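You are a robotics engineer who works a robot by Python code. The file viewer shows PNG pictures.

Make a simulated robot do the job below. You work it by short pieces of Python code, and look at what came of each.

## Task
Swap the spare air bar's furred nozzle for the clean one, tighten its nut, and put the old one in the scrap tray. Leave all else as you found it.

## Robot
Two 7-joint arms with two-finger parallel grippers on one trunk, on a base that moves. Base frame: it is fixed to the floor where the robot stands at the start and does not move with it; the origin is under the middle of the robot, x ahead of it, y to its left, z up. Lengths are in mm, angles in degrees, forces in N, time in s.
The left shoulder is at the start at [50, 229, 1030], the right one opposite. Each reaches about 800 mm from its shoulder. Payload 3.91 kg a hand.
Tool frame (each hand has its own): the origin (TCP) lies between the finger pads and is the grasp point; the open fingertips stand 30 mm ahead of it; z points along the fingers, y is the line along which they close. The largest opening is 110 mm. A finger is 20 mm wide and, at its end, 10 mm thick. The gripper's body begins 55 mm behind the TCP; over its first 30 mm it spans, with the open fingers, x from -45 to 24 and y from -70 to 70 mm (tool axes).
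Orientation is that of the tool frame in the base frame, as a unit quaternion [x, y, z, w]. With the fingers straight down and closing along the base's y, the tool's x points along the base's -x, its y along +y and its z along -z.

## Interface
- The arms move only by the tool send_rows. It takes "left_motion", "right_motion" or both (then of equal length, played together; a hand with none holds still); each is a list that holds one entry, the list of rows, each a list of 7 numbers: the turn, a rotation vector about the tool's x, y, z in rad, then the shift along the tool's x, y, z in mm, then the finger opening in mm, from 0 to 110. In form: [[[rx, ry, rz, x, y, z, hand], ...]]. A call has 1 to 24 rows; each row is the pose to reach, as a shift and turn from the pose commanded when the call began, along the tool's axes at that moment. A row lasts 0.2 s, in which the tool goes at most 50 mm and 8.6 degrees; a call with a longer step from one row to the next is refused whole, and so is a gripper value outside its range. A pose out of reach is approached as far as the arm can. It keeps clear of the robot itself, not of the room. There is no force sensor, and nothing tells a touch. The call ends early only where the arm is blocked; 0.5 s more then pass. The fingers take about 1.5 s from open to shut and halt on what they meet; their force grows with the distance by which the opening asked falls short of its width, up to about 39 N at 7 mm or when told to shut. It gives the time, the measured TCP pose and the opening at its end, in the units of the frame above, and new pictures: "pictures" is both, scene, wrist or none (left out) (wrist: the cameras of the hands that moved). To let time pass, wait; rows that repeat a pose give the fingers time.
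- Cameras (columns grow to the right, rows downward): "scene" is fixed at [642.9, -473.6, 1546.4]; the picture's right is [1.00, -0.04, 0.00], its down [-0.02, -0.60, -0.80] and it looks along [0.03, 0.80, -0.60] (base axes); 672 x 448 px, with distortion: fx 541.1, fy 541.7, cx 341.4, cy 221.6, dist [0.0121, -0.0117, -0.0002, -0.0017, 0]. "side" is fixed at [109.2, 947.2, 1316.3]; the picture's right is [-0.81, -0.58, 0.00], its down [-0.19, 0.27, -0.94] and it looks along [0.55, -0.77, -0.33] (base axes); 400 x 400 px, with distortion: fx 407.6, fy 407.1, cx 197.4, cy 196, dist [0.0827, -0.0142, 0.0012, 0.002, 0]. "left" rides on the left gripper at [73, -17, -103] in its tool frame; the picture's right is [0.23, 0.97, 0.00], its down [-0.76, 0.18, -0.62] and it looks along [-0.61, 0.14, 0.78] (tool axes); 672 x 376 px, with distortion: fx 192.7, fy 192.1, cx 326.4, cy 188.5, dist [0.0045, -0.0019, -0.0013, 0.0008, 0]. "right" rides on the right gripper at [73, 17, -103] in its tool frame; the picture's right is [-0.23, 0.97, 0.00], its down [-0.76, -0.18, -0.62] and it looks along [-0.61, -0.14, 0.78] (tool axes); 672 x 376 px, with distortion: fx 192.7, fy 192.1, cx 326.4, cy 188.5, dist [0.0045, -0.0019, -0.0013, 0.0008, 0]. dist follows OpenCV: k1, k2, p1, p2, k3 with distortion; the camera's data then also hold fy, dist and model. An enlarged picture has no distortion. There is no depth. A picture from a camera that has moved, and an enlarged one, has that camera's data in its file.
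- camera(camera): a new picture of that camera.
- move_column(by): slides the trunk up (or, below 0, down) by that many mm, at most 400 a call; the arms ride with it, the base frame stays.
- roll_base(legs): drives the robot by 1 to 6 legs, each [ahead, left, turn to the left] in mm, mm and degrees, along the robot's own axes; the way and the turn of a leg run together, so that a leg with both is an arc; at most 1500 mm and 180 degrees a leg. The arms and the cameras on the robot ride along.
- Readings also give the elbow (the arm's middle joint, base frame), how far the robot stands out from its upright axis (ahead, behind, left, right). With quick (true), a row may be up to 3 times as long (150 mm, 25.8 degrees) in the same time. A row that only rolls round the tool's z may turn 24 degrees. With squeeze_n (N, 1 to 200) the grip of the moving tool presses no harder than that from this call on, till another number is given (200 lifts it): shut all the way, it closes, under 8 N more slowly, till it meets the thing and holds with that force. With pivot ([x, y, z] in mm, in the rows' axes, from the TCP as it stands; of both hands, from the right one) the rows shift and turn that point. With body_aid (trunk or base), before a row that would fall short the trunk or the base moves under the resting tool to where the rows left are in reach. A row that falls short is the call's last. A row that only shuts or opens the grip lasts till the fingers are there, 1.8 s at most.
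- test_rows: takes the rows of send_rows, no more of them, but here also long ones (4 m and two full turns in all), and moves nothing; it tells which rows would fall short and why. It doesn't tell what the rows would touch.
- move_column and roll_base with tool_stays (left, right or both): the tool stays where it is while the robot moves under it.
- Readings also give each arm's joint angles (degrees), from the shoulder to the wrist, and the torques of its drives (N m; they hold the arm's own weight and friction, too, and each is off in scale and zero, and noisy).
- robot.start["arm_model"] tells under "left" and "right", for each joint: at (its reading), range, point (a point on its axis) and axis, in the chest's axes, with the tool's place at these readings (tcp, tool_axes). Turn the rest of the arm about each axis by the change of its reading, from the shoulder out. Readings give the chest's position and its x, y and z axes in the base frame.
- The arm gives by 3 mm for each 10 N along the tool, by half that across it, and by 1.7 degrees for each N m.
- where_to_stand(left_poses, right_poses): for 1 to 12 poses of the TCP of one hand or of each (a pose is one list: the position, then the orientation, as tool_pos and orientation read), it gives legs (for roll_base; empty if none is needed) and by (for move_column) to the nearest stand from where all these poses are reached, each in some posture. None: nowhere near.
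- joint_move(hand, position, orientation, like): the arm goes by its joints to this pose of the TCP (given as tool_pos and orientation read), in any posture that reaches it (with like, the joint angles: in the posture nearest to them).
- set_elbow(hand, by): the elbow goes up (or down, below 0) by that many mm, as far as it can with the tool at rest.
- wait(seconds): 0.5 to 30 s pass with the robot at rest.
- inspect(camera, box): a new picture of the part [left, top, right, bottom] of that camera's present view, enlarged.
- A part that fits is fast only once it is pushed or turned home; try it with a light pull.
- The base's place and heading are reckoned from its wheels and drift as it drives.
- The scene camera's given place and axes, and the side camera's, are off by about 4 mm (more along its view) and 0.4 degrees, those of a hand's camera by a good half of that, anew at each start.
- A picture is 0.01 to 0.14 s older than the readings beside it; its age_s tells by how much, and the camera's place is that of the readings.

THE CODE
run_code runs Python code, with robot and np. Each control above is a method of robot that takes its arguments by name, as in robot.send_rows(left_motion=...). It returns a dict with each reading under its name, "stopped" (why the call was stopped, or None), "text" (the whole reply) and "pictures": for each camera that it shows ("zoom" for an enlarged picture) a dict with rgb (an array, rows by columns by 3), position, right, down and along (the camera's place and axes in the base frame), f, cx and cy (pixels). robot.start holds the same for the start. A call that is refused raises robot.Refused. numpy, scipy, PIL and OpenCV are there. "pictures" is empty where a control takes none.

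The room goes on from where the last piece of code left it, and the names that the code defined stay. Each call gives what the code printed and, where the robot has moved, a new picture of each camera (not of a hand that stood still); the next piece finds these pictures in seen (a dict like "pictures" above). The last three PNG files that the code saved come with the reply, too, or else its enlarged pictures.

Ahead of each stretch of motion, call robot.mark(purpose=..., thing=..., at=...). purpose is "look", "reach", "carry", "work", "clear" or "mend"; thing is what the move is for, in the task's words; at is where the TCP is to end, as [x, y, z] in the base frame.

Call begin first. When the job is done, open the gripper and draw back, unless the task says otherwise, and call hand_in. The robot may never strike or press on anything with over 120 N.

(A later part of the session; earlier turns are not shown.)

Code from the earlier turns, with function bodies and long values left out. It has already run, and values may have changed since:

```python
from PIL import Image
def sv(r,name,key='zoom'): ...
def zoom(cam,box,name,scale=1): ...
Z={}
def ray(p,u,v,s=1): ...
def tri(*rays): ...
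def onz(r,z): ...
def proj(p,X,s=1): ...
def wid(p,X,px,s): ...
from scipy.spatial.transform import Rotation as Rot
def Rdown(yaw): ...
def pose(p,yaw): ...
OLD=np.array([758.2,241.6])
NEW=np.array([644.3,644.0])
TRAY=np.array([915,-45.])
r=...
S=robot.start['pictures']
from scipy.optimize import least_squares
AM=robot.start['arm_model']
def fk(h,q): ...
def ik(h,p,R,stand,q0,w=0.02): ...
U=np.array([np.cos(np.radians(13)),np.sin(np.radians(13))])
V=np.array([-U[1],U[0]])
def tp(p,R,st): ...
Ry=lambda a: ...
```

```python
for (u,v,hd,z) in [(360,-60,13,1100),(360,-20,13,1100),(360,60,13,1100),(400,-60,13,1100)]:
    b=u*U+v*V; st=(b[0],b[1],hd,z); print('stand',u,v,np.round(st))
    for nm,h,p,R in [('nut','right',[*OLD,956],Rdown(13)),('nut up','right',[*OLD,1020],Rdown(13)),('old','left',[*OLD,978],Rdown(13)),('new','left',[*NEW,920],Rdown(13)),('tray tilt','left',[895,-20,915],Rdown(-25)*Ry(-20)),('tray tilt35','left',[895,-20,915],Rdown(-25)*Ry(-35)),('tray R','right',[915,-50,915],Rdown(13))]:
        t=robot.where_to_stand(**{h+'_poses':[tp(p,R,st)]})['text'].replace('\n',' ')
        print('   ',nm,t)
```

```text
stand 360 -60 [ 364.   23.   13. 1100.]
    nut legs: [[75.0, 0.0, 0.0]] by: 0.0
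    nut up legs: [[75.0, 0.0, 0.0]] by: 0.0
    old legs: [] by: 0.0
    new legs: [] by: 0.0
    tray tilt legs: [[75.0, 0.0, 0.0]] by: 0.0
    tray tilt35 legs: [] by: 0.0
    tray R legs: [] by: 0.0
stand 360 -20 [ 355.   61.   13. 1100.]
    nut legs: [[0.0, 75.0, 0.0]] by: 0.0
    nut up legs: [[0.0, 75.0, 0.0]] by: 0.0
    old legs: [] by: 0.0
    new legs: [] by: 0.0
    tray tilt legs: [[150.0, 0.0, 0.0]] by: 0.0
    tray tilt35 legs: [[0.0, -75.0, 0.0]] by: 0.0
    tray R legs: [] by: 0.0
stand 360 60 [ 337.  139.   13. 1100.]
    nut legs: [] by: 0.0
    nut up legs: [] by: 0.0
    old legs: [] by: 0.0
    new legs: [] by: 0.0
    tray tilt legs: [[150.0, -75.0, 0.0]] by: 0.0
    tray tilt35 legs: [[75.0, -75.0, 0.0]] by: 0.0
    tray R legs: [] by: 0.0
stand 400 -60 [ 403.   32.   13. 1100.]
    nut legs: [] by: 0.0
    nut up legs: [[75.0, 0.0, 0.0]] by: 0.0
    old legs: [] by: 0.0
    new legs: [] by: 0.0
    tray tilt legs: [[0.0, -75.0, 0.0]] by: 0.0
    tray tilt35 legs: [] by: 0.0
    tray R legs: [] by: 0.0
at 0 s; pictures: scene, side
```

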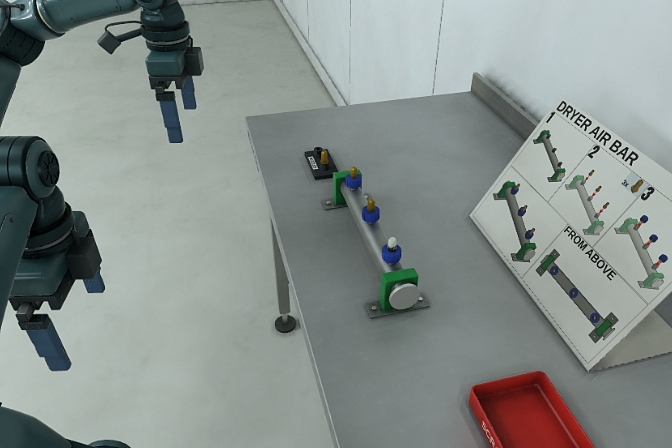

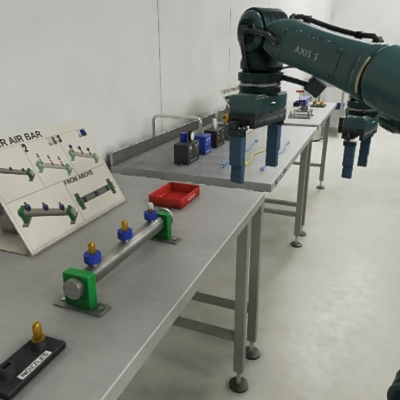

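```python
PARK=710*U-40*V
for (u,v,hd,z) in [(350,70,13,1029),(350,70,13,1110)]:
    b=u*U+v*V; st=(b[0],b[1],hd,z); print('stand',u,v,np.round(st))
    for nm,h,p,R in [('nut','right',[*OLD,956],Rdown(13)),('nut up','right',[*OLD,1040],Rdown(13)),('park','right',[*PARK,882],Rdown(13)),('tray R','right',[920,-65,905],Rdown(13)),('old','left',[*OLD,978],Rdown(13)),('old up','left',[*OLD,1050],Rdown(13)),('new','left',[*NEW,920],Rdown(13)),('new up','left',[*NEW,1060],Rdown(13))]:
        t=robot.where_to_stand(**{h+'_poses':[tp(p,R,st)]})['text'].replace('\n',' ')
        q,e,el=ik(h,p,R,st,AM[h]['at'] if h=='right' else [95,30,-80,85,95,-100,50])
        print('   ',nm,t,np.round(q),round(e,1),np.round(el))
```

```text
stand 350 70 [ 325.  147.   13. 1029.]
    nut legs: [] by: 0.0 [ 100.   14.  -81.   88.  -81.  101. -104.] 0.0 [ 731.  -51. 1083.]
    nut up legs: [] by: 100.0 [ 108.   11.  -77.   79.  -75.  109. -107.] 0.0 [ 719.  -38. 1128.]
    park legs: [] by: 0.0 [ 90.  38. -82. 121. -85.  97. -96.] 0.0 [ 715. -177. 1033.]
    tray R legs: [[75.0, 0.0, 0.0]] by: 0.0 [  94.   51.  -84.   78.  -89.   99. -153.] 0.0 [ 681. -241. 1046.]
    old legs: [] by: 0.0 [ 101.   11.  -78.   85.   99. -104.   76.] 0.0 [ 607.  490. 1090.]
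    old up legs: [] by: 100.0 [ 108.    9.  -75.   76.  104. -111.   73.] 0.0 [ 602.  473. 1129.]
    new legs: [] by: 0.0 [  94.   74.  -80.  100.   94. -103.   26.] 0.0 [ 356.  690. 1040.]
    new up legs: [] by: 0.0 [ 129.   65. -101.   87.  105. -115.   23.] 0.0 [ 376.  674. 1118.]
stand 350 70 [ 325.  147.   13. 1110.]
    nut legs: [] by: 0.0 [  92.   15.  -86.   92.  -88.   94. -103.] 0.0 [ 736.  -57. 1123.]
    nut up legs: [] by: 0.0 [ 100.   14.  -81.   88.  -81.  102. -105.] 0.0 [ 731.  -51. 1166.]
    park legs: [] by: 0.0 [ 83.  38. -90. 121. -97.  89. -97.] 0.0 [ 712. -180. 1078.]
    tray R legs: [] by: 0.0 [  87.   52.  -87.   79.  -92.   90. -153.] 0.0 [ 679. -244. 1098.]
    old legs: [] by: 0.0 [ 93.  13. -83.  90.  93. -98.  77.] 0.0 [ 609.  500. 1128.]
    old up legs: [] by: 0.0 [ 100.   12.  -79.   85.   99. -104.   76.] 0.0 [ 608.  491. 1166.]
    new legs: [] by: 0.0 [ 86.  76. -86. 102.  89. -91.  26.] 0.0 [ 347.  691. 1105.]
    new up legs: [] by: 0.0 [ 100.   71.  -77.   96.   96. -112.   26.] 0.0 [ 370.  687. 1135.]
at 0 s; pictures: scene, side
```

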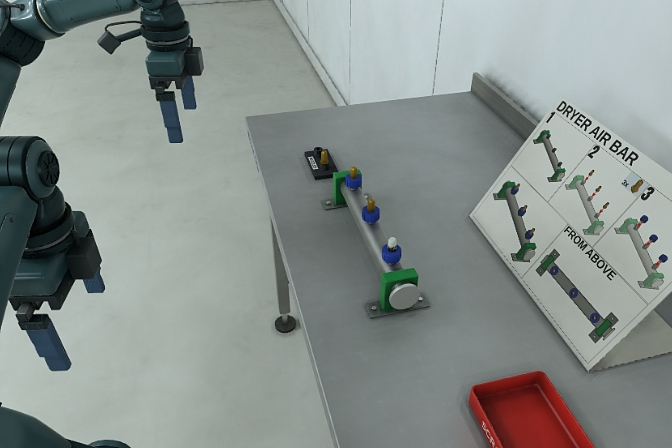

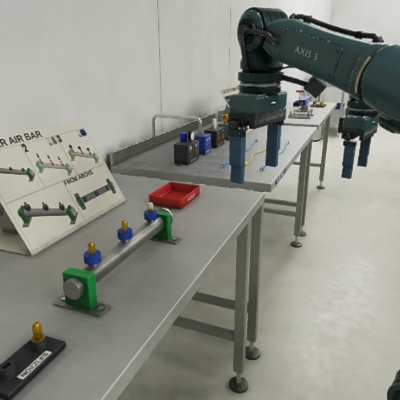

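```python
robot.mark(purpose='reach',thing="the furred nozzle's nut",at=[758,242,956])
r=robot.roll_base(legs=[[338,116,13]])
print(r['text'])
if r['stopped'] is None:
    r=robot.move_column(by=80); print(r['text'])
last=r
```

```text
time: 2.6
left_tool_pos: [654.4, 591.2, 1150.4]
left_orientation: [-0.11, 0.994, 0.0, 0.0]
left_opening: 109.9
left_joint angles: [-18.9, 136.5, 38.2, 79.4, 132.3, -105.7, 19.1]
left_joint torques: [6.65, 9.26, 2.61, -2.21, -0.02, 0.03, 0.05]
left_elbow: [373.5, 608.4, 1245.7]
right_tool_pos: [673.6, 212.4, 1074.7]
right_orientation: [-0.109, 0.994, 0.0, 0.0]
right_opening: 109.9
right_joint angles: [110.5, 15.6, -69.1, 96.6, -65.5, 112.3, -90.3]
right_joint torques: [10.55, 1.35, 5.5, -1.87, 0.07, 0.01, -0.03]
right_elbow: [711.5, -63.4, 1145.2]
trunk travel left (down, up): [-250.0, 253.0]
robot x, y, heading: [328.8, 153.5, 12.6]
stands out: [460.0, 295.0, 505.0, 357.0]
chest position: [326.4, 154.0, 1028.8]
chest axes: [[0.976, 0.2179, -0.0002], [-0.2179, 0.976, -0.0001], [0.0001, 0.0001, 1.0]]
time: 4.1
left_tool_pos: [655.0, 592.3, 1229.6]
left_orientation: [-0.11, 0.994, 0.0, 0.0]
left_opening: 109.9
left_joint angles: [-18.9, 136.4, 38.2, 79.5, 132.2, -105.7, 19.1]
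left_joint torques: [6.55, 9.84, 2.79, -2.4, 0.06, -0.07, 0.03]
left_elbow: [368.4, 608.9, 1325.2]
right_tool_pos: [675.5, 212.0, 1154.4]
right_orientation: [-0.108, 0.994, 0.0, 0.0]
right_opening: 109.9
right_joint angles: [110.5, 15.7, -69.3, 96.7, -65.5, 112.2, -90.4]
right_joint torques: [10.95, 0.54, 5.77, -2.1, 0.18, 0.08, -0.04]
right_elbow: [715.4, -59.7, 1224.6]
trunk travel left (down, up): [-330.0, 173.0]
robot x, y, heading: [329.2, 153.7, 12.6]
stands out: [460.0, 295.0, 505.0, 357.0]
chest position: [327.4, 156.4, 1110.2]
chest axes: [[0.976, 0.218, -0.0002], [-0.218, 0.976, -0.0001], [0.0002, 0.0001, 1.0]]
at 4 s; pictures: scene, right, left, side
```

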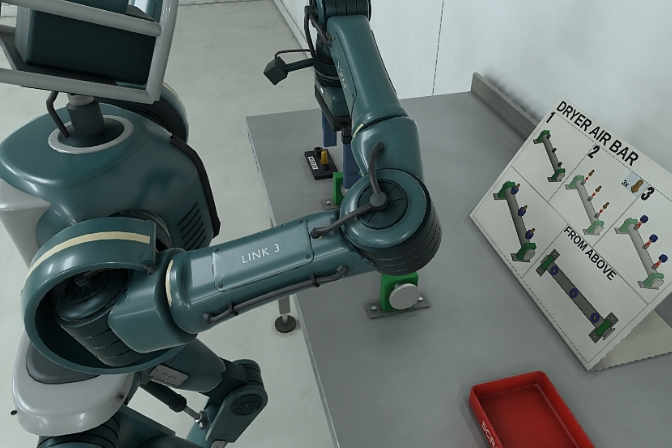

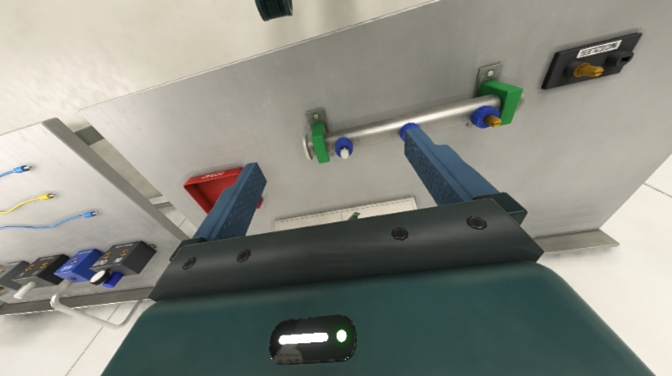

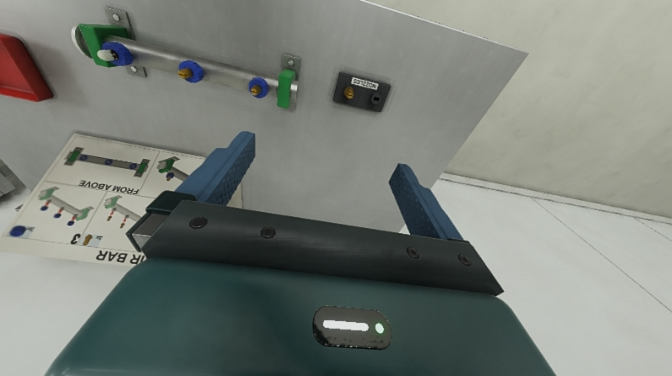

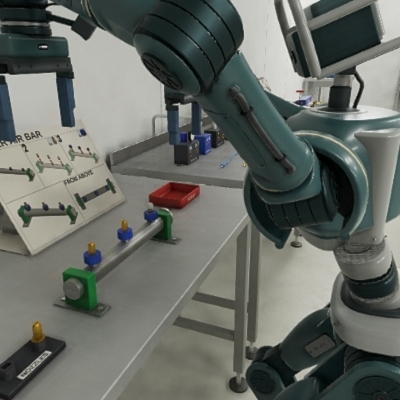

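```python
Z['r_old']=zoom('right',[300,115,412,178],'a.png',1.5)
Z['l_old']=zoom('left',[60,20,172,83],'b.png',1.5)
Z['l_new']=zoom('left',[305,60,417,123],'c.png',1.5)
for k in ('r_old','l_old','l_new'): print({a:v for a,v in Z[k].items() if a!='rgb'})
for k in ('r_old','l_old'): print(k,proj(Z[k],[758.2,241.6,964.8],1.5))
print(proj(Z['l_new'],[644.3,644,907.6],1.5))
```

```text
{'position': array([ 600.1,  212.2, 1258.1]), 'right': array([ 0.01,  1.  , -0.  ]), 'down': array([ 0.78, -0.01,  0.62]), 'along': array([ 0.62, -0.01, -0.78]), 'f': 1151.8, 'cx': 159.4, 'cy': 439.9, 'age_s': 0.019}
{'position': array([ 585.7,  558.5, 1332.3]), 'right': array([-0.44,  0.9 , -0.  ]), 'down': array([0.7 , 0.34, 0.62]), 'along': array([ 0.56,  0.27, -0.78]), 'f': 1143.9, 'cx': 1586.4, 'cy': 1001.4, 'age_s': 0.037}
{'position': array([ 585.7,  558.5, 1332.3]), 'right': array([-0.44,  0.9 , -0.  ]), 'down': array([0.7 , 0.34, 0.62]), 'along': array([ 0.56,  0.27, -0.78]), 'f': 1156.5, 'cx': 129.2, 'cy': 770.3, 'age_s': 0.037}
r_old [404.51 345.28]
l_old [310.08 259.38]
[426.64 285.65]
at 4 s; pictures: a.png, b.png, c.png
```

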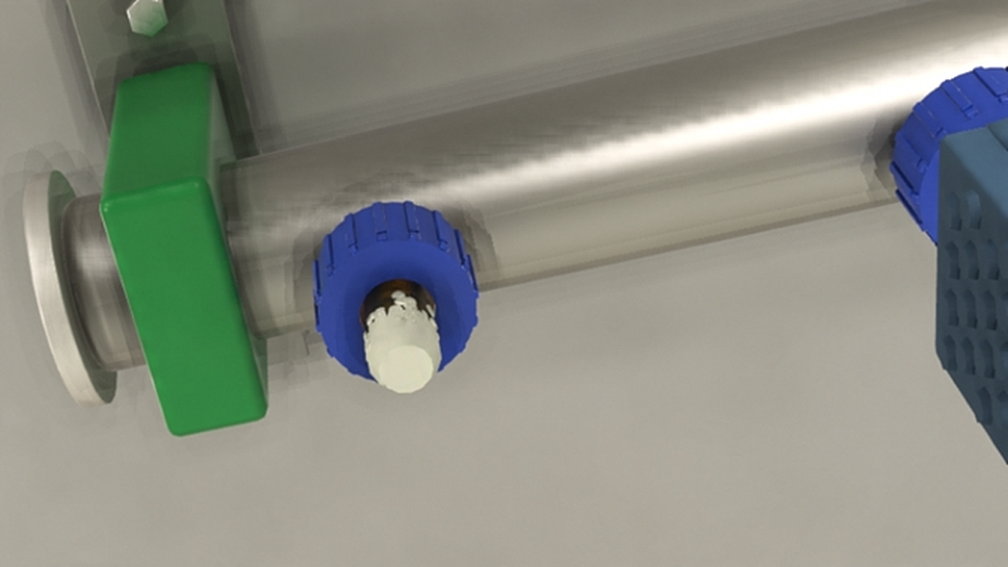

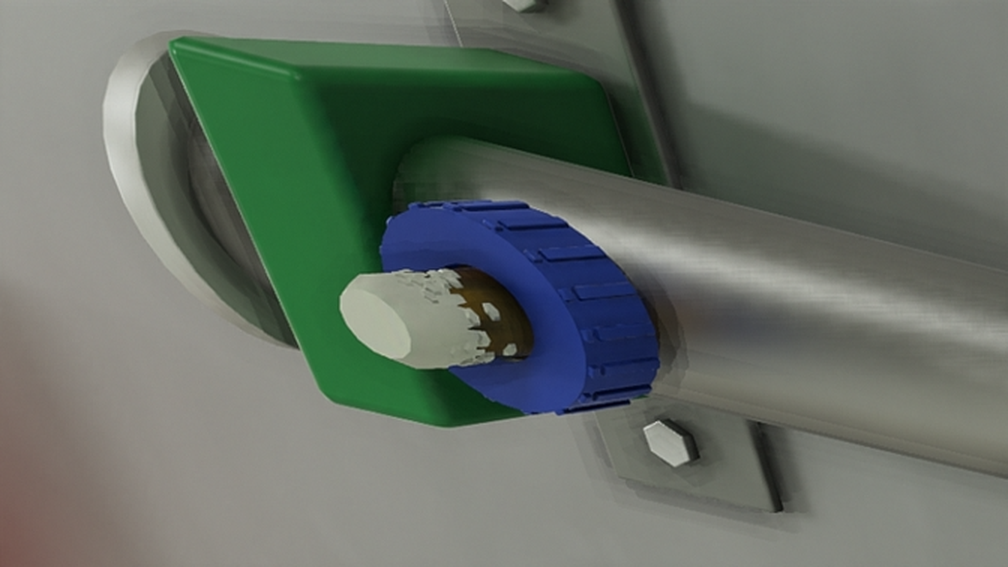

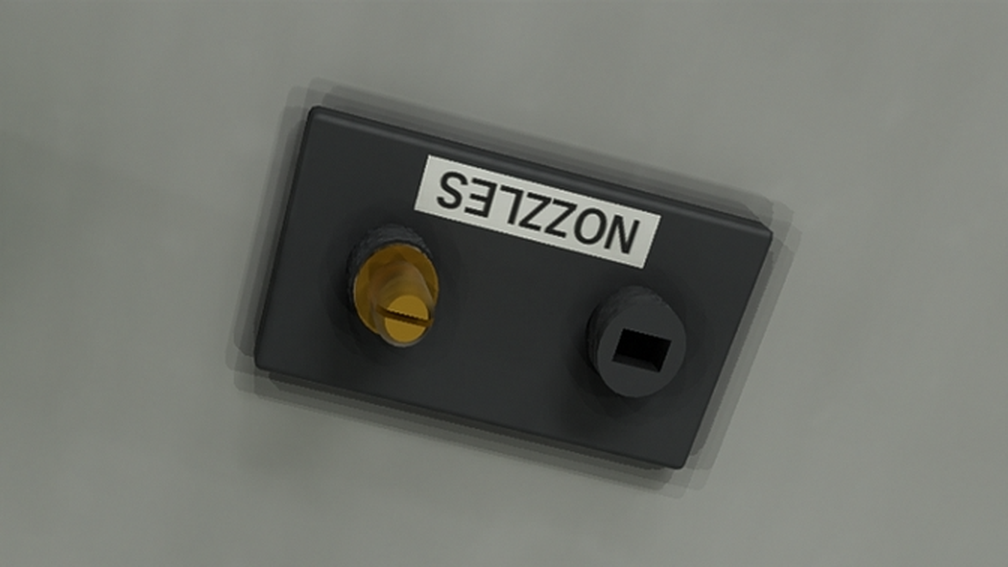

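```python
Z['r_new']=zoom('right',[535,30,647,93],'a.png',1.5)
Z['r_far']=zoom('right',[430,80,542,143],'b.png',1.5)
Z['l_far']=zoom('left',[170,50,282,113],'c.png',1.5)
print(proj(Z['r_new'],[644.3,644,907.6],1.5))
for k in ('r_far','l_far'): print(k,proj(Z[k],[704.2,475.7,964.8],1.5))
```

```text
[640.31 333.04]
r_far [646.43 357.72]
l_far [749.08 333.11]
at 4 s; pictures: a.png, b.png, c.png
```

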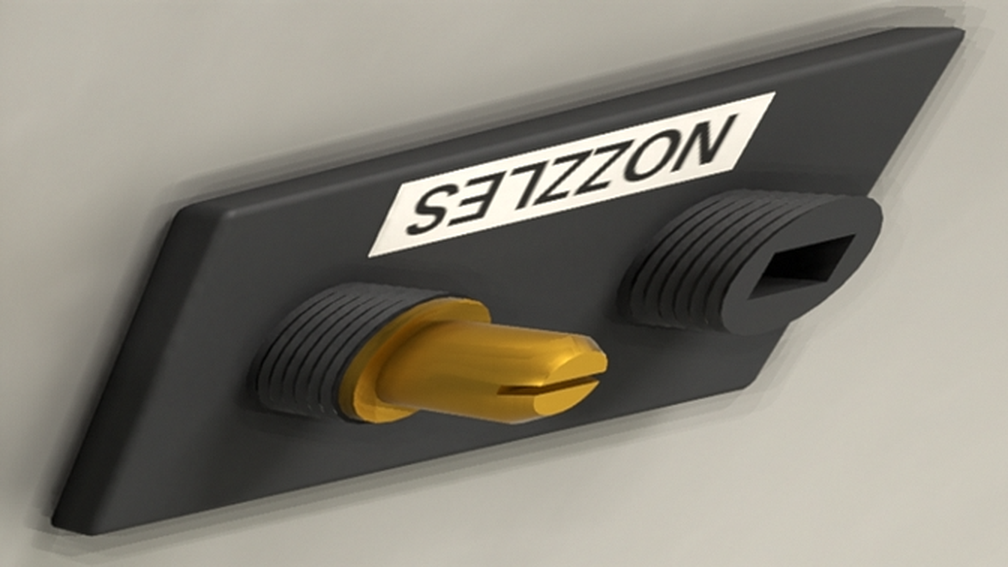

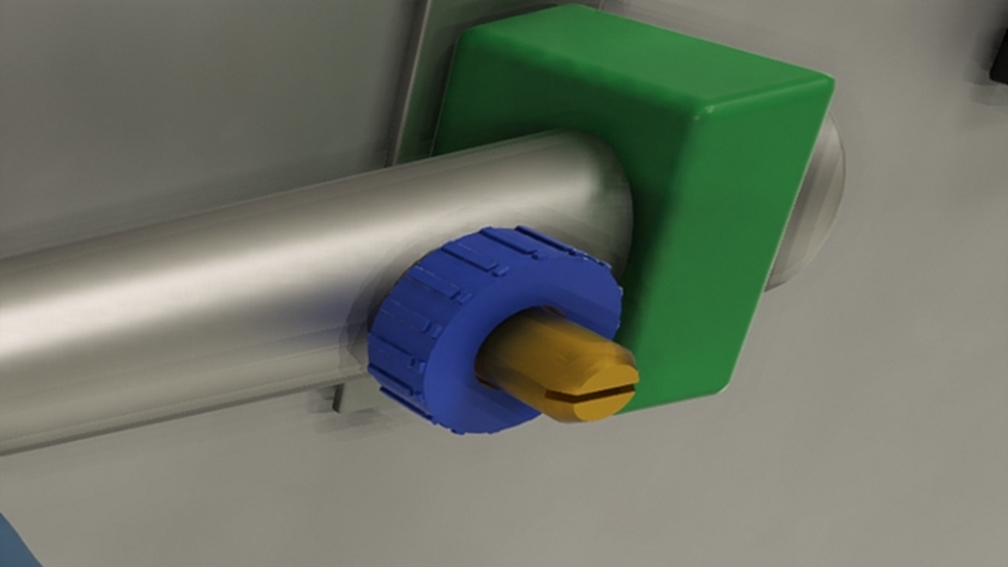

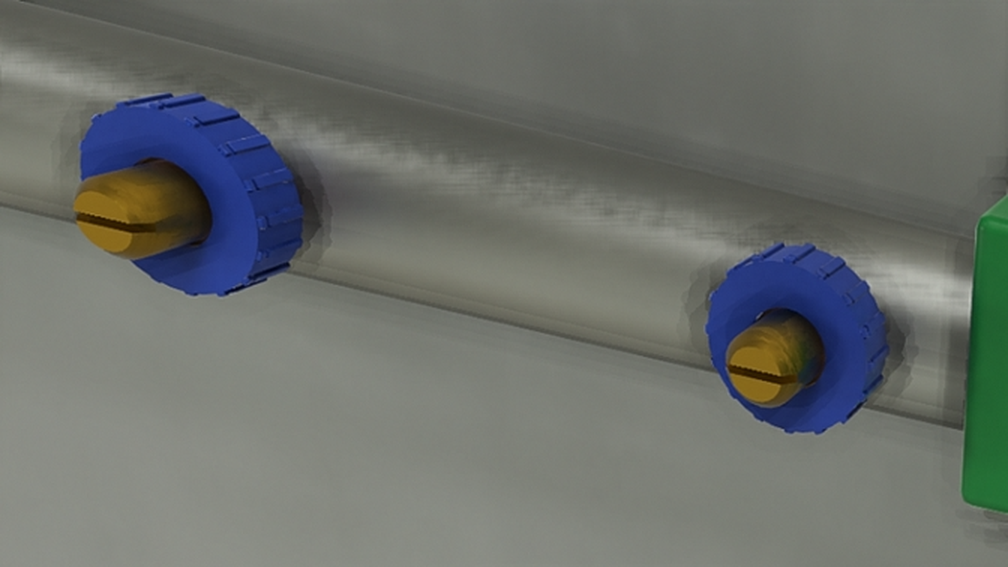

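```python
obs={'old':[('r_old',404,369),('l_old',375,322)],'new':[('r_new',570,384),('l_new',406,318)],'far':[('r_far',602,392),('l_far',756,376)],'slot':[('r_new',802,267),('l_new',642,351)],'gcorner':[('r_old',200,183),('l_old',297,76)],'oldnut':[('r_old',398,314),('l_old',484,310)]}
for k,o in obs.items():
    print(k,tri(*[ray(Z[a],u,v,1.5) for a,u,v in o]))
print(onz(ray(Z['l_far'],103,222,1.5),963))
# slot size
zs=877
c=[onz(ray(Z['l_new'],u,v,1.5),zs) for u,v in [(621,329),(671,340),(663,374),(612,362)]]
c=np.array(c); print(c, np.linalg.norm(c-np.roll(c,1,0),axis=1))
```

```text
old (array([768.27, 242.63, 956.16]), [0.19, 0.19])
new (array([652.77, 644.16, 902.82]), [0.09, 0.09])
far (array([712.93, 477.2 , 958.25]), [0.44, 0.44])
slot (array([638.35, 706.03, 874.12]), [0.14, 0.14])
gcorner (array([748.34, 202.08, 913.33]), [0.74, 0.74])
oldnut (array([767.79, 243.01, 933.78]), [0.13, 0.13])
[738.42 363.33 963.  ]
[[636.24 697.61 877.  ]
 [633.   710.02 877.  ]
 [640.31 712.85 877.  ]
 [643.48 699.94 877.  ]] [ 7.6  12.83  7.84 13.3 ]
at 4 s; pictures: none, as the robot has not moved
```

```python
from PIL import ImageDraw
def Tof(r,h): return np.array(r[h+'_tool_pos'],float), Rot.from_quat(r[h+'_orientation'])
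def overlay(p,name,polys,s=1.5,col=(255,0,0)):
    im=Image.fromarray(np.asarray(p['rgb']).astype(np.uint8)); im=im.resize((int(im.width*s),int(im.height*s)),Image.LANCZOS)
    d=ImageDraw.Draw(im)
    for P in polys:
        uv=proj(p,P,s); d.line([tuple(x) for x in uv],fill=col,width=1)
    im.save(name)
def fingers(pos,R,op):
    out=[]
    for sg in (1,-1):
        y=sg*op/2
        out.append(pos+R.apply([[10,y,-20],[10,y,30],[-10,y,30],[-10,y,-20]]))
        out.append(pos+R.apply([[10,y,30],[10,y+sg*10,30],[10,y+sg*10,10]]))
    return out
pos,R=Tof(last,'right')
Z['r_fa']=zoom('right',[185,150,297,240],'a.png',1.5)
Z['r_fb']=zoom('right',[385,118,497,208],'b.png',1.5)
overlay(Z['r_fa'],'a.png',fingers(pos,R,109.9),2); overlay(Z['r_fb'],'b.png',fingers(pos,R,109.9),2)
np.set_printoptions(precision=4)
for h,k in (('right','r_old'),('left','l_old')):
    pos,R=Tof(last,h); p=Z[k]
    print(R.inv().apply(p['position']-pos),R.inv().apply(p['right']),R.inv().apply(p['down']),R.inv().apply(p['along']))
print(last['right_orientation'],last['right_tool_pos'])
np.set_printoptions(precision=2)
```

```text
[  73.5976   16.3889 -103.7   ] [-0.225   0.9743  0.0009] [-0.7615 -0.1752 -0.624 ] [-0.6078 -0.141   0.7815]
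[  75.0135  -17.8297 -102.7   ] [0.2284 0.9736 0.0014] [-0.7607  0.1792 -0.6239] [-0.6077  0.1413  0.7815]
[-0.108, 0.994, 0.0, 0.0] [675.5, 212.0, 1154.4]
at 4 s; pictures: a.png, b.png
```

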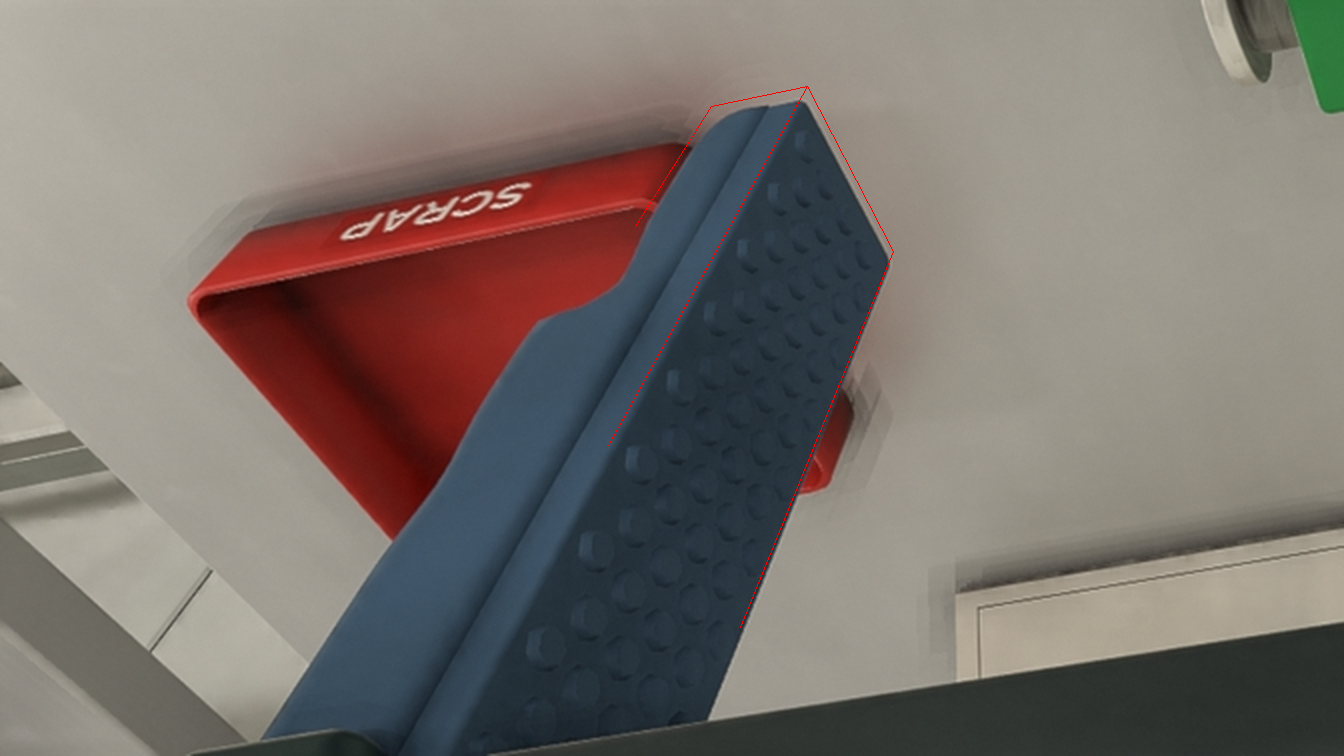

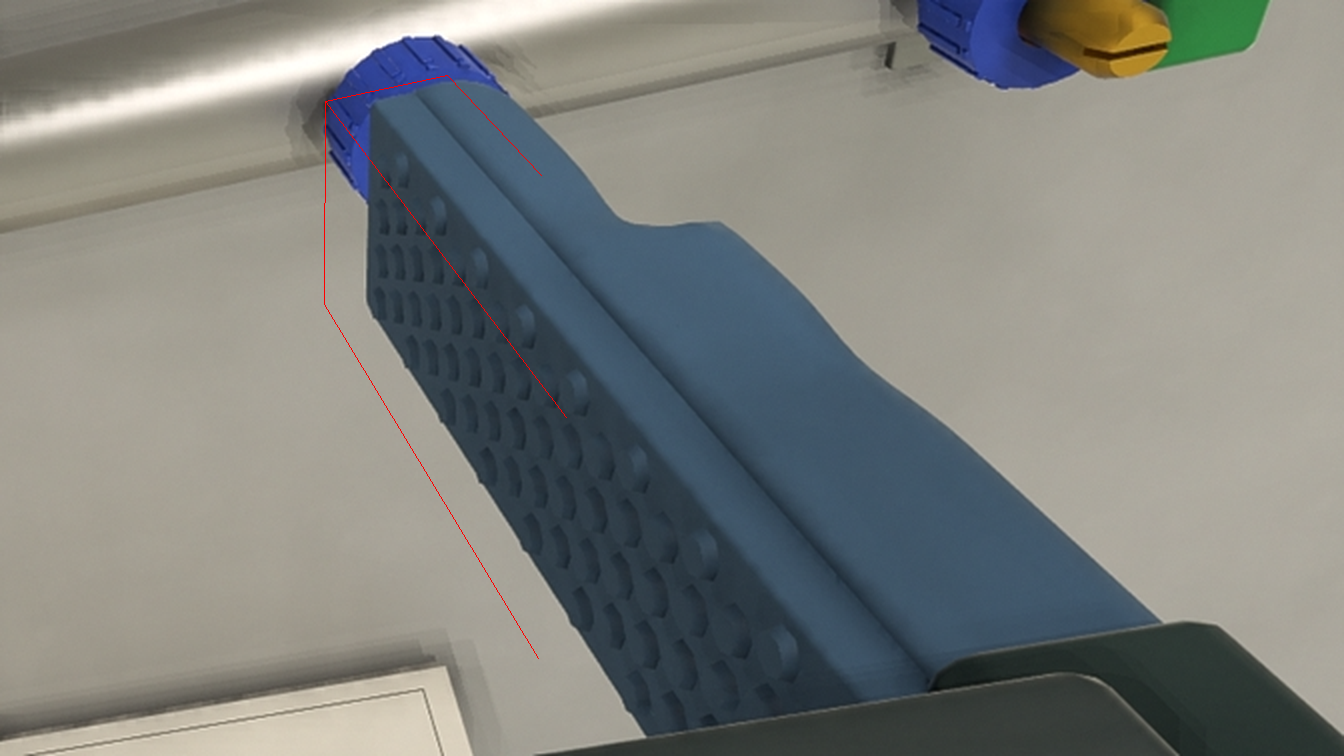

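```python
pos,R=Tof(last,'left')
Z['l_fa']=zoom('left',[165,120,277,210],'a.png',2)
Z['l_fb']=zoom('left',[375,152,487,242],'b.png',2)
# nominal camera-in-tool
def nomcam(h):
    sg=1 if h=='right' else -1
    t=np.array([73.,17.*sg,-103.])
    a=np.array([-0.6078,-0.1412*sg,0.7815]); a/=np.linalg.norm(a)
    rt=np.cross([0,0,1.],a); rt/=np.linalg.norm(rt)
    if rt[1]<0: rt=-rt
    dn=np.cross(a,rt)
    return t,np.array([rt,dn,a]).T
print(nomcam('right'),nomcam('left'))
for h in ('right','left'):
    pos,R=Tof(robot.start,h); p=robot.start['pictures'][h]
    print(R.inv().apply(p['position']-pos))
print(robot.start['pictures']['right'].keys())
```

```text
(array([  73.,   17., -103.]), array([[-0.23, -0.76, -0.61],
       [ 0.97, -0.18, -0.14],
       [-0.  , -0.62,  0.78]])) (array([  73.,  -17., -103.]), array([[ 0.23, -0.76, -0.61],
       [ 0.97,  0.18,  0.14],
       [-0.  , -0.62,  0.78]]))
[  74.17   16.75 -103.07]
[  73.79  -16.5  -103.75]
dict_keys(['position', 'right', 'down', 'along', 'f', 'cx', 'cy', 'fy', 'dist', 'model', 'age_s', 'rgb'])
at 4 s; pictures: a.png, b.png
```

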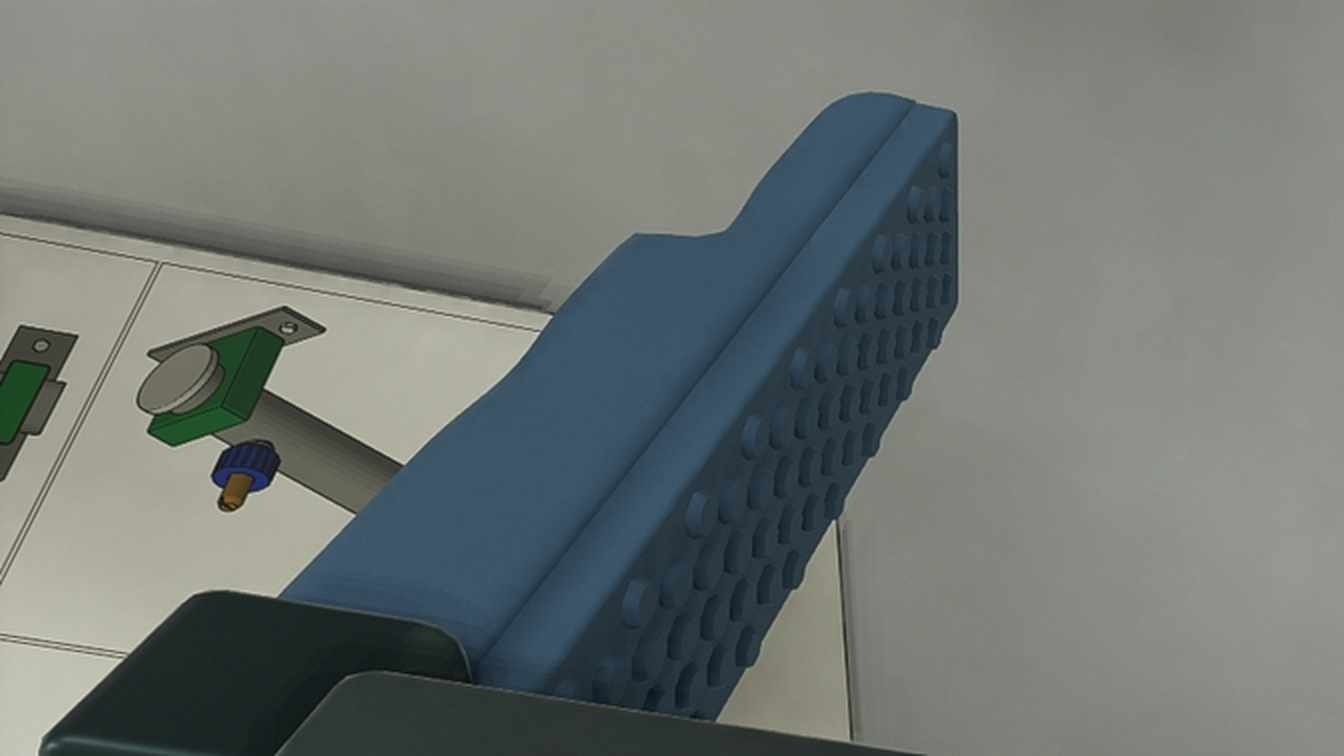

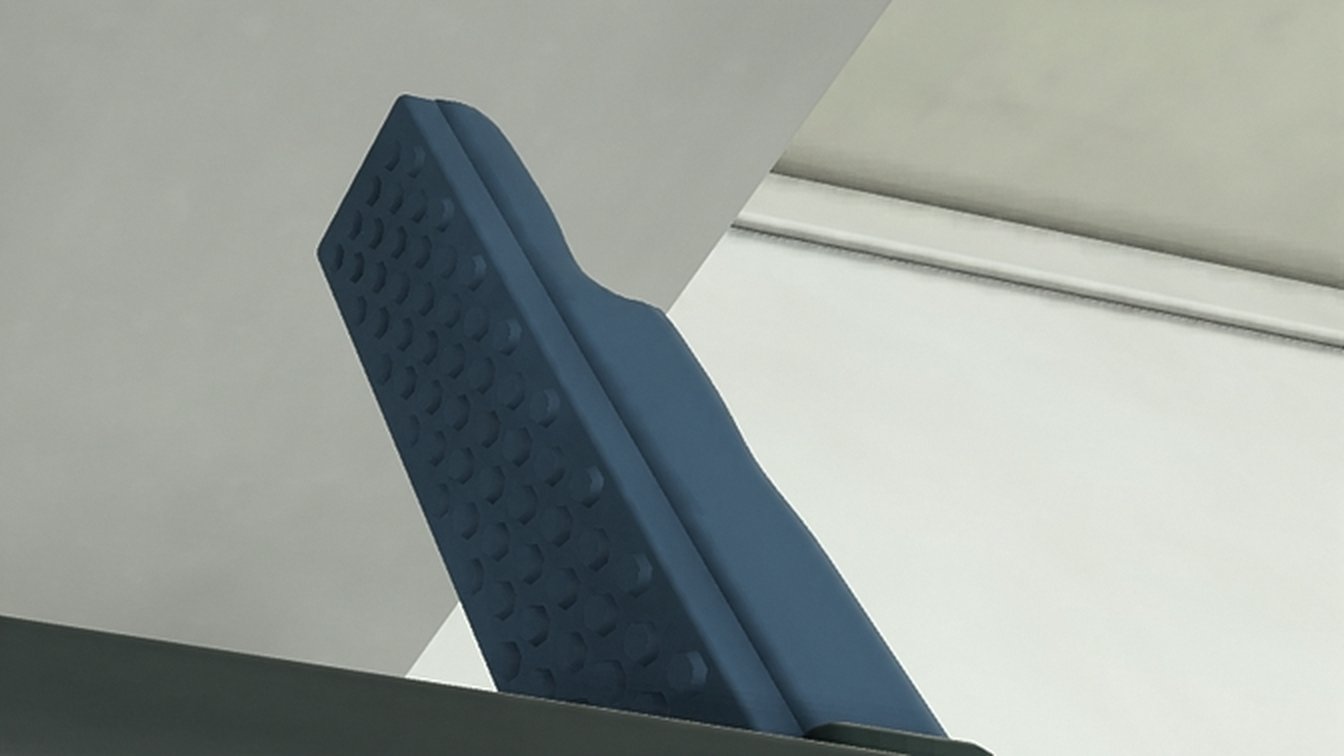

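```python
def nd(p,u,v,s):
    u=(u+0.5)/s-0.5; v=(v+0.5)/s-0.5
    return np.array([(u-p['cx'])/p['f'],(v-p['cy'])/p['f']])
def camT(h,c):
    t,Rm=nomcam(h); return t+c[:3], Rm@Rot.from_rotvec(np.radians(c[3:6])).as_matrix()
def pn(h,c,X):
    t,Rm=camT(h,c); q=(np.asarray(X,float)-t)@Rm; return q[...,:2]/q[...,2:3]
FO={'right':[(Z['r_fa'],-1,(803,100),(891,261),(445,745),(708,718)),(Z['r_fb'],1,(371,103),(366,304),(862,700),(645,735))],
    'left':[(Z['l_fa'],-1,(958,112),(958,306),(535,686),(714,716)),(Z['l_fb'],1,(403,93),(316,253),(752,730),(498,690))]}
def fres(h,c,g,w,op=109.9,FOh=None):
    out=[]
    for p,sg,a,b,la,lb in (FOh or FO[h]):
        y=sg*(op/2+g)
        out+=list((pn(h,c,[w,y,30])-nd(p,*a,2))/0.002); out+=list((pn(h,c,[-w,y,30])-nd(p,*b,2))/0.002)
        for x,l,sd in ((w,la,0.005),(-w,lb,0.002)):
            if l is None: continue
            A=pn(h,c,[x,y,30]);B=pn(h,c,[x,y,-30]); d=(B-A)/np.linalg.norm(B-A); e=nd(p,*l,2)-A
            out.append((d[0]*e[1]-d[1]*e[0])/sd)
    return out
CAL={}
for h in ('right','left'):
    f=lambda x: np.r_[fres(h,x[:6],x[6],10+x[7]),x[:3]/1.8,x[3:6]/0.2,(x[6]-0.3)/0.4,x[7]/0.3]
    s=least_squares(f,np.zeros(8)); print(h,s.x,s.fun); CAL[h]=s.x[:6]

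CMD={'right':[np.array([674.8,212.2,1154.6]),12.5],'left':[np.array([654.9,591.8,1229.9]),12.6]}
GRIP={'right':110.,'left':110.}
def mkrows(h,pts):
    # pts: list of (pos,yaw,opening) in the base frame, fingers straight down
    p0,y0=CMD[h]; R0=Rdown(y0); rows=[]
    for p,y,g in pts:
        rv=(R0.inv()*Rdown(y)).as_rotvec(); d=R0.inv().apply(np.array(p,float)-p0)
        rows.append([0.,0.,float(rv[2]),float(d[0]),float(d[1]),float(d[2]),float(g)])
    return rows
def send(pictures='none',**kw):
    args={}; 
    for h in ('left','right'):
        if h in kw: args[h+'_motion']=[mkrows(h,kw[h])]
    ex={k:v for k,v in kw.items() if k not in ('left','right')}
    if pictures!='none': args['pictures']=pictures
    r=robot.send_rows(**args,**ex)
    for h in ('left','right'):
        if h in kw:
            p,y,g=kw[h][-1]; CMD[h]=[np.array(p,float),y]; GRIP[h]=g
    global last; last=r
    for h in ('left','right'):
        if h in kw: rep(h,r)
    if r['stopped']: print('STOPPED',r['stopped'],r['text'])
    return r
def rep(h,r):
    pos,R=Tof(r,h); e=(R*Rdown(CMD[h][1]).inv()).as_rotvec(degrees=True)
    print(f"t={r['time']} {h} cmd",CMD[h][0],round(CMD[h][1],1),'err',pos-CMD[h][0],'rot',e,'open',r[h+'_opening'],'q',r[h+'_joint angles'],'tq',r[h+'_joint torques'])
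def test(h,pts):
    print(robot.test_rows(**{h+'_motion':[mkrows(h,pts)]})['text'])
def ease(n,k=0.25):
    # trapezoid speed profile, n steps
    t=(np.arange(n)+0.5)/n; v=np.minimum(1,np.minimum(t,1-t)/k+0.15) if k>0 else np.ones(n)
    return np.cumsum(v)/v.sum()
def line(h,p,y=None,g=None,n=None,k=0.25,frm=None):
    p0,y0,g0=frm if frm is not None else (*CMD[h],GRIP[h])
    y=y0 if y is None else y; g=g0 if g is None else g; p=np.array(p,float)
    return [(p0+(p-p0)*s,y0+(y-y0)*s,g0+(g-g0)*s) for s in ease(n,k)]
test('right',[([764,242,1065],-110,70),([766,242,1000],-240,52),([766,242,950],-240,52),([766,242,950],-130,52),([766,242,950],-20,52),([766,242,950],85,52),([766,242,1020],85,52)])
```

```text
right [-0.43 -2.41  2.79  0.03 -0.04  0.03  0.76 -0.25] [ 0.45 -0.51  0.04  0.47  0.47 -0.36 -0.28 -0.48  0.01  0.36 -0.18 -0.1  -0.24 -1.34  1.55  0.14 -0.2   0.16  1.15 -0.84]
left [ 1.4  -0.88  0.89  0.07 -0.14  0.05  0.39 -0.31] [-0.21 -0.79 -0.17 -0.1   0.1   0.42 -0.44  0.33 -0.    0.29  0.54 -0.08  0.78 -0.49  0.49  0.33 -0.68  0.27  0.23 -1.02]
right hand would fall short: row 2, 3, 4, 6, 7 (row 2: joint 7 at its end (1 is at the shoulder); short by 11.0 mm and 39.0 degrees; another posture of the arm reaches the last pose; with body_aid the robot looks for a place from which the rows are in reach)
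at 4 s; pictures: scene, side
```

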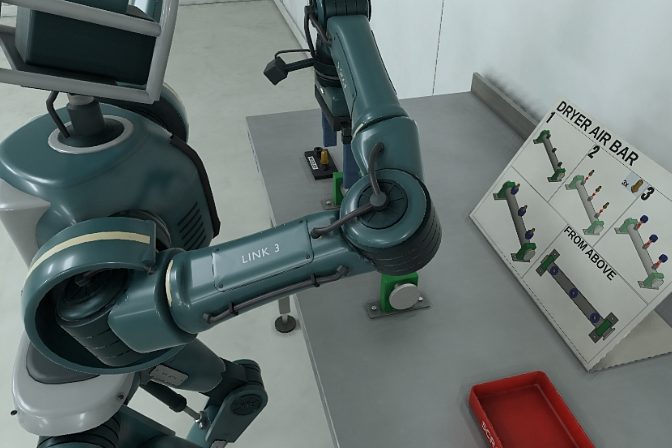

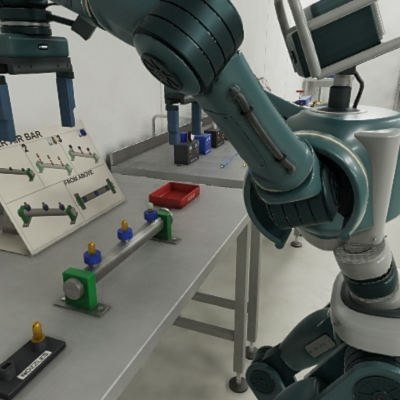

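```python
def mkrows(h,pts):
    p0,y0=CMD[h]; R0=Rdown(y0); rows=[]
    for p,y,g in pts:
        d=R0.inv().apply(np.array(p,float)-p0)
        rows.append([0.,0.,float(-np.radians(y-y0)),float(d[0]),float(d[1]),float(d[2]),float(g)])
    return rows
test('right',[([764,242,1065],-110,70),([766,242,1000],-240,52),([766,242,950],-240,52),([766,242,950],-130,52),([766,242,950],-20,52),([766,242,950],70,52),([766,242,1020],70,52)])
test('right',[([764,242,1065],-110,70),([766,242,1000],-250,52),([766,242,950],-250,52)])
test('right',[([766,242,950],75,52)])
def camW(h,pose=None):
    p,y=pose if pose is not None else CMD[h]
    t,Rm=camT(h,CAL[h]); R=Rdown(y) if np.isscalar(y) else y
    return p+R.apply(t), R.as_matrix()@Rm
def fix(p,h,pose=None):
    o,Rm=camW(h,pose); q=dict(p); q['position']=o; q['right']=Rm[:,0]; q['down']=Rm[:,1]; q['along']=Rm[:,2]; return q
for k,o in obs.items():
    print(k,tri(*[ray(fix(Z[a],'right' if a[0]=='r' else 'left'),u,v,1.5) for a,u,v in o]))
```

```text
every row is in reach
every row is in reach
every row is in reach
old (array([767.09, 241.01, 955.63]), [0.02, 0.02])
new (array([653.68, 643.99, 898.98]), [0.16, 0.16])
far (array([713.44, 475.55, 955.5 ]), [0.42, 0.42])
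slot (array([639.35, 706.43, 869.96]), [0.29, 0.29])
gcorner (array([746.97, 200.9 , 913.35]), [0.33, 0.33])
oldnut (array([766.62, 241.42, 933.29]), [0.09, 0.09])
at 4 s; pictures: scene, side
```

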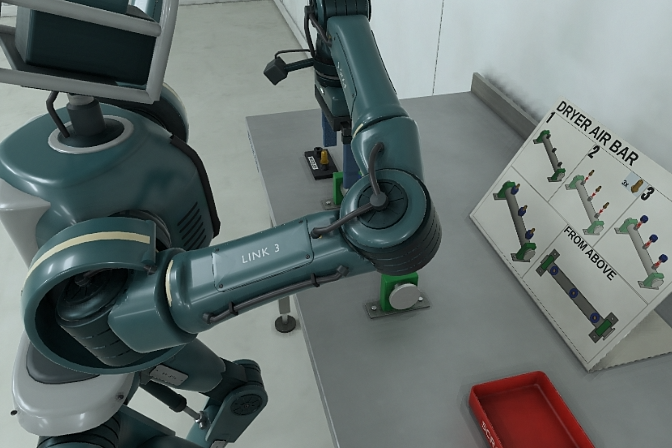

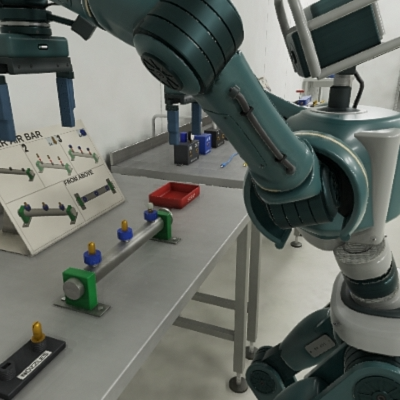

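```python
VIEW=[]
def hz(h,X,name,half=56,s=1.5):
    # enlarged hand picture centred on the base-frame point X
    o,Rm=camW(h); q=(np.array(X,float)-o)@Rm
    u=326.4+192.7*q[0]/q[2]; v=188.5+192.1*q[1]/q[2]; hv=half*376/672
    u=np.clip(u,half,672-half); v=np.clip(v,hv,376-hv)
    p=zoom(h,[int(round(u-half)),int(round(v-hv)),int(round(u+half)),int(round(v+hv))],name,s)
    p=dict(p); p['pose']=(CMD[h][0].copy(),CMD[h][1]); p['meas']=Tof(last,h); p['h']=h
    return p
robot.mark(purpose='reach',thing="the furred nozzle's nut",at=[767,241,948])
send(right=line('right',[755,237,1050],-120,75,n=17,k=0.08))
Z['r1']=hz('right',[767,241,945],'a.png')
send(right=line('right',[767,241,997],-250,52,n=17,k=0.08))
Z['r2']=hz('right',[767,241,945],'b.png')
for k in ('r1','r2'): print(proj(fix(Z[k],'right',Z[k]['pose']),[767.1,241,955.6],1.5))
```

```text
t=8.0 right cmd [ 755.  237. 1050.] -120.0 err [ 0.3  0.8 -1.3] rot [-0.27  0.24  0.  ] open 75.9 q [123.7, 13.3, -109.5, 89.6, -56.6, 81.5, 20.4] tq [12.03, 2.11, 5.53, -2.69, -0.01, 0.02, -0.08]
t=11.9 right cmd [767. 241. 997.] -250.0 err [0.  0.3 1. ] rot [ 0.12 -0.23 -0.05] open 52.5 q [133.3, 3.3, -132.5, 90.2, -39.6, 62.0, 138.9] tq [11.2, 2.91, 3.99, -4.25, 0.09, 0.14, -0.07]
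[512.38 312.35]
[505.31 333.61]
at 12 s; pictures: scene, right, side, a.png, b.png
```

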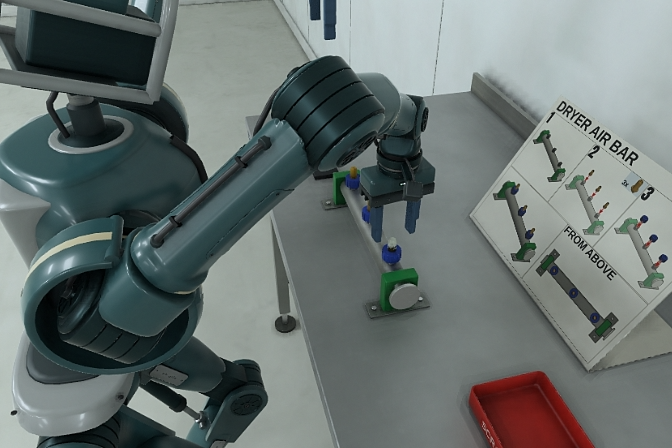

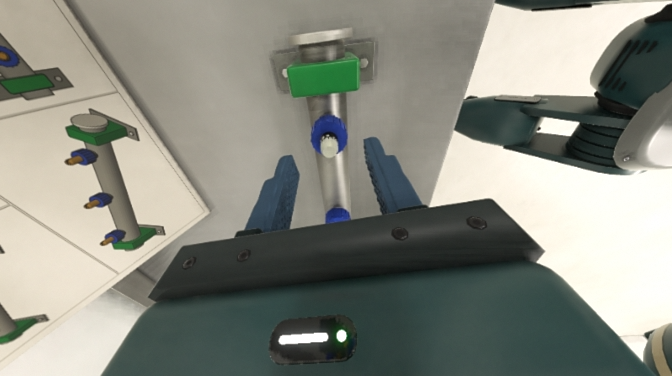

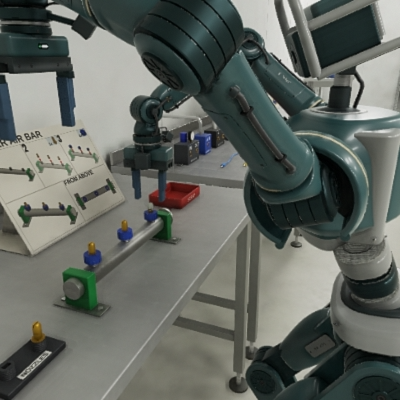

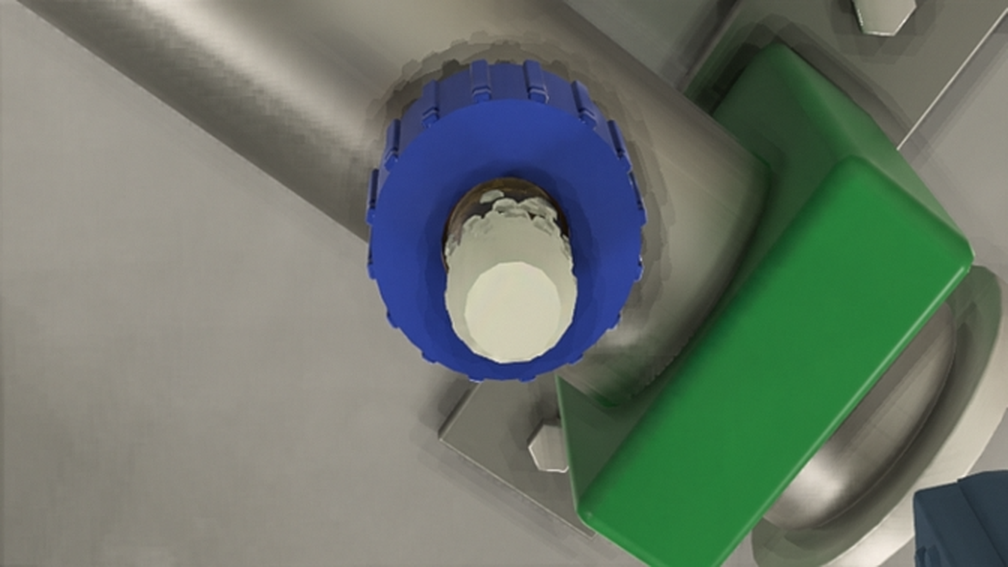

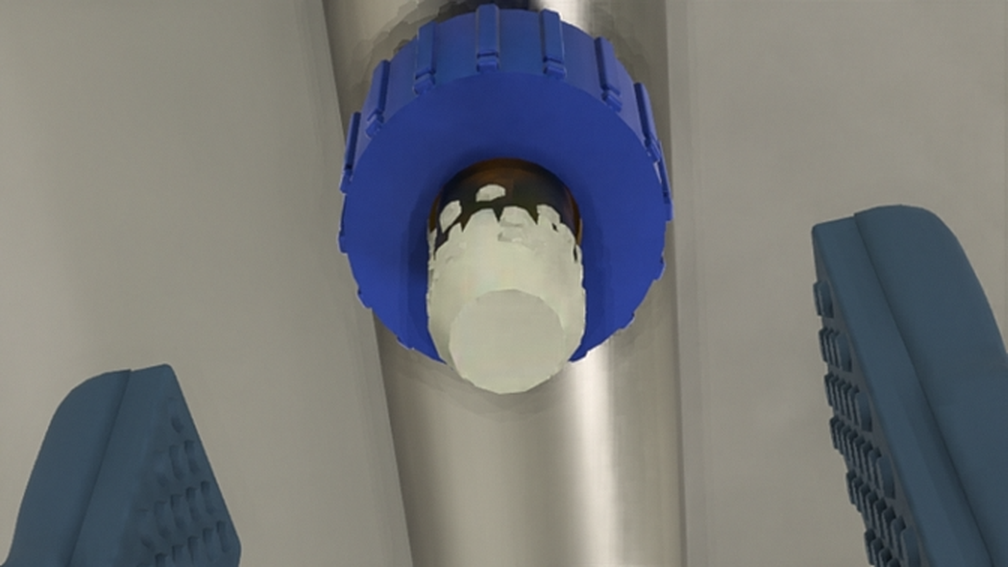

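```python
Z['r_old']=dict(Z['r_old']); Z['r_old']['pose']=(np.array([674.8,212.2,1154.6]),12.5)
F=lambda k,h='right': fix(Z[k],h,Z[k]['pose'])
print('tip',tri(ray(F('r_old'),404,369,1.5),ray(F('r1'),513,312,1.5),ray(F('r2'),506,341,1.5)))
print('nut',tri(ray(F('r_old'),398,314,1.5),ray(F('r1'),506,239,1.5),ray(F('r2'),505,229,1.5)))
Z['c2']=zoom('scene',[345,190,450,275],'a.png',1.5)
Z['s2']=zoom('side',[115,165,190,240],'b.png',2)
def circ(c,r,n=60): 
    a=np.linspace(0,2*np.pi,n); return np.array(c)+np.c_[r*np.cos(a),r*np.sin(a),0*a]
overlay(F('r2'),'c.png',[circ([767,241.6,932.6],16.7),circ([767,241.6,914.6],16.7),circ([767,241.6,955.6],5)])
```

```text
tip (array([767.04, 241.16, 956.07]), [0.27, 0.23, 0.29])
nut (array([767.35, 241.63, 931.79]), [0.15, 0.46, 0.56])
at 12 s; pictures: a.png, b.png, c.png
```

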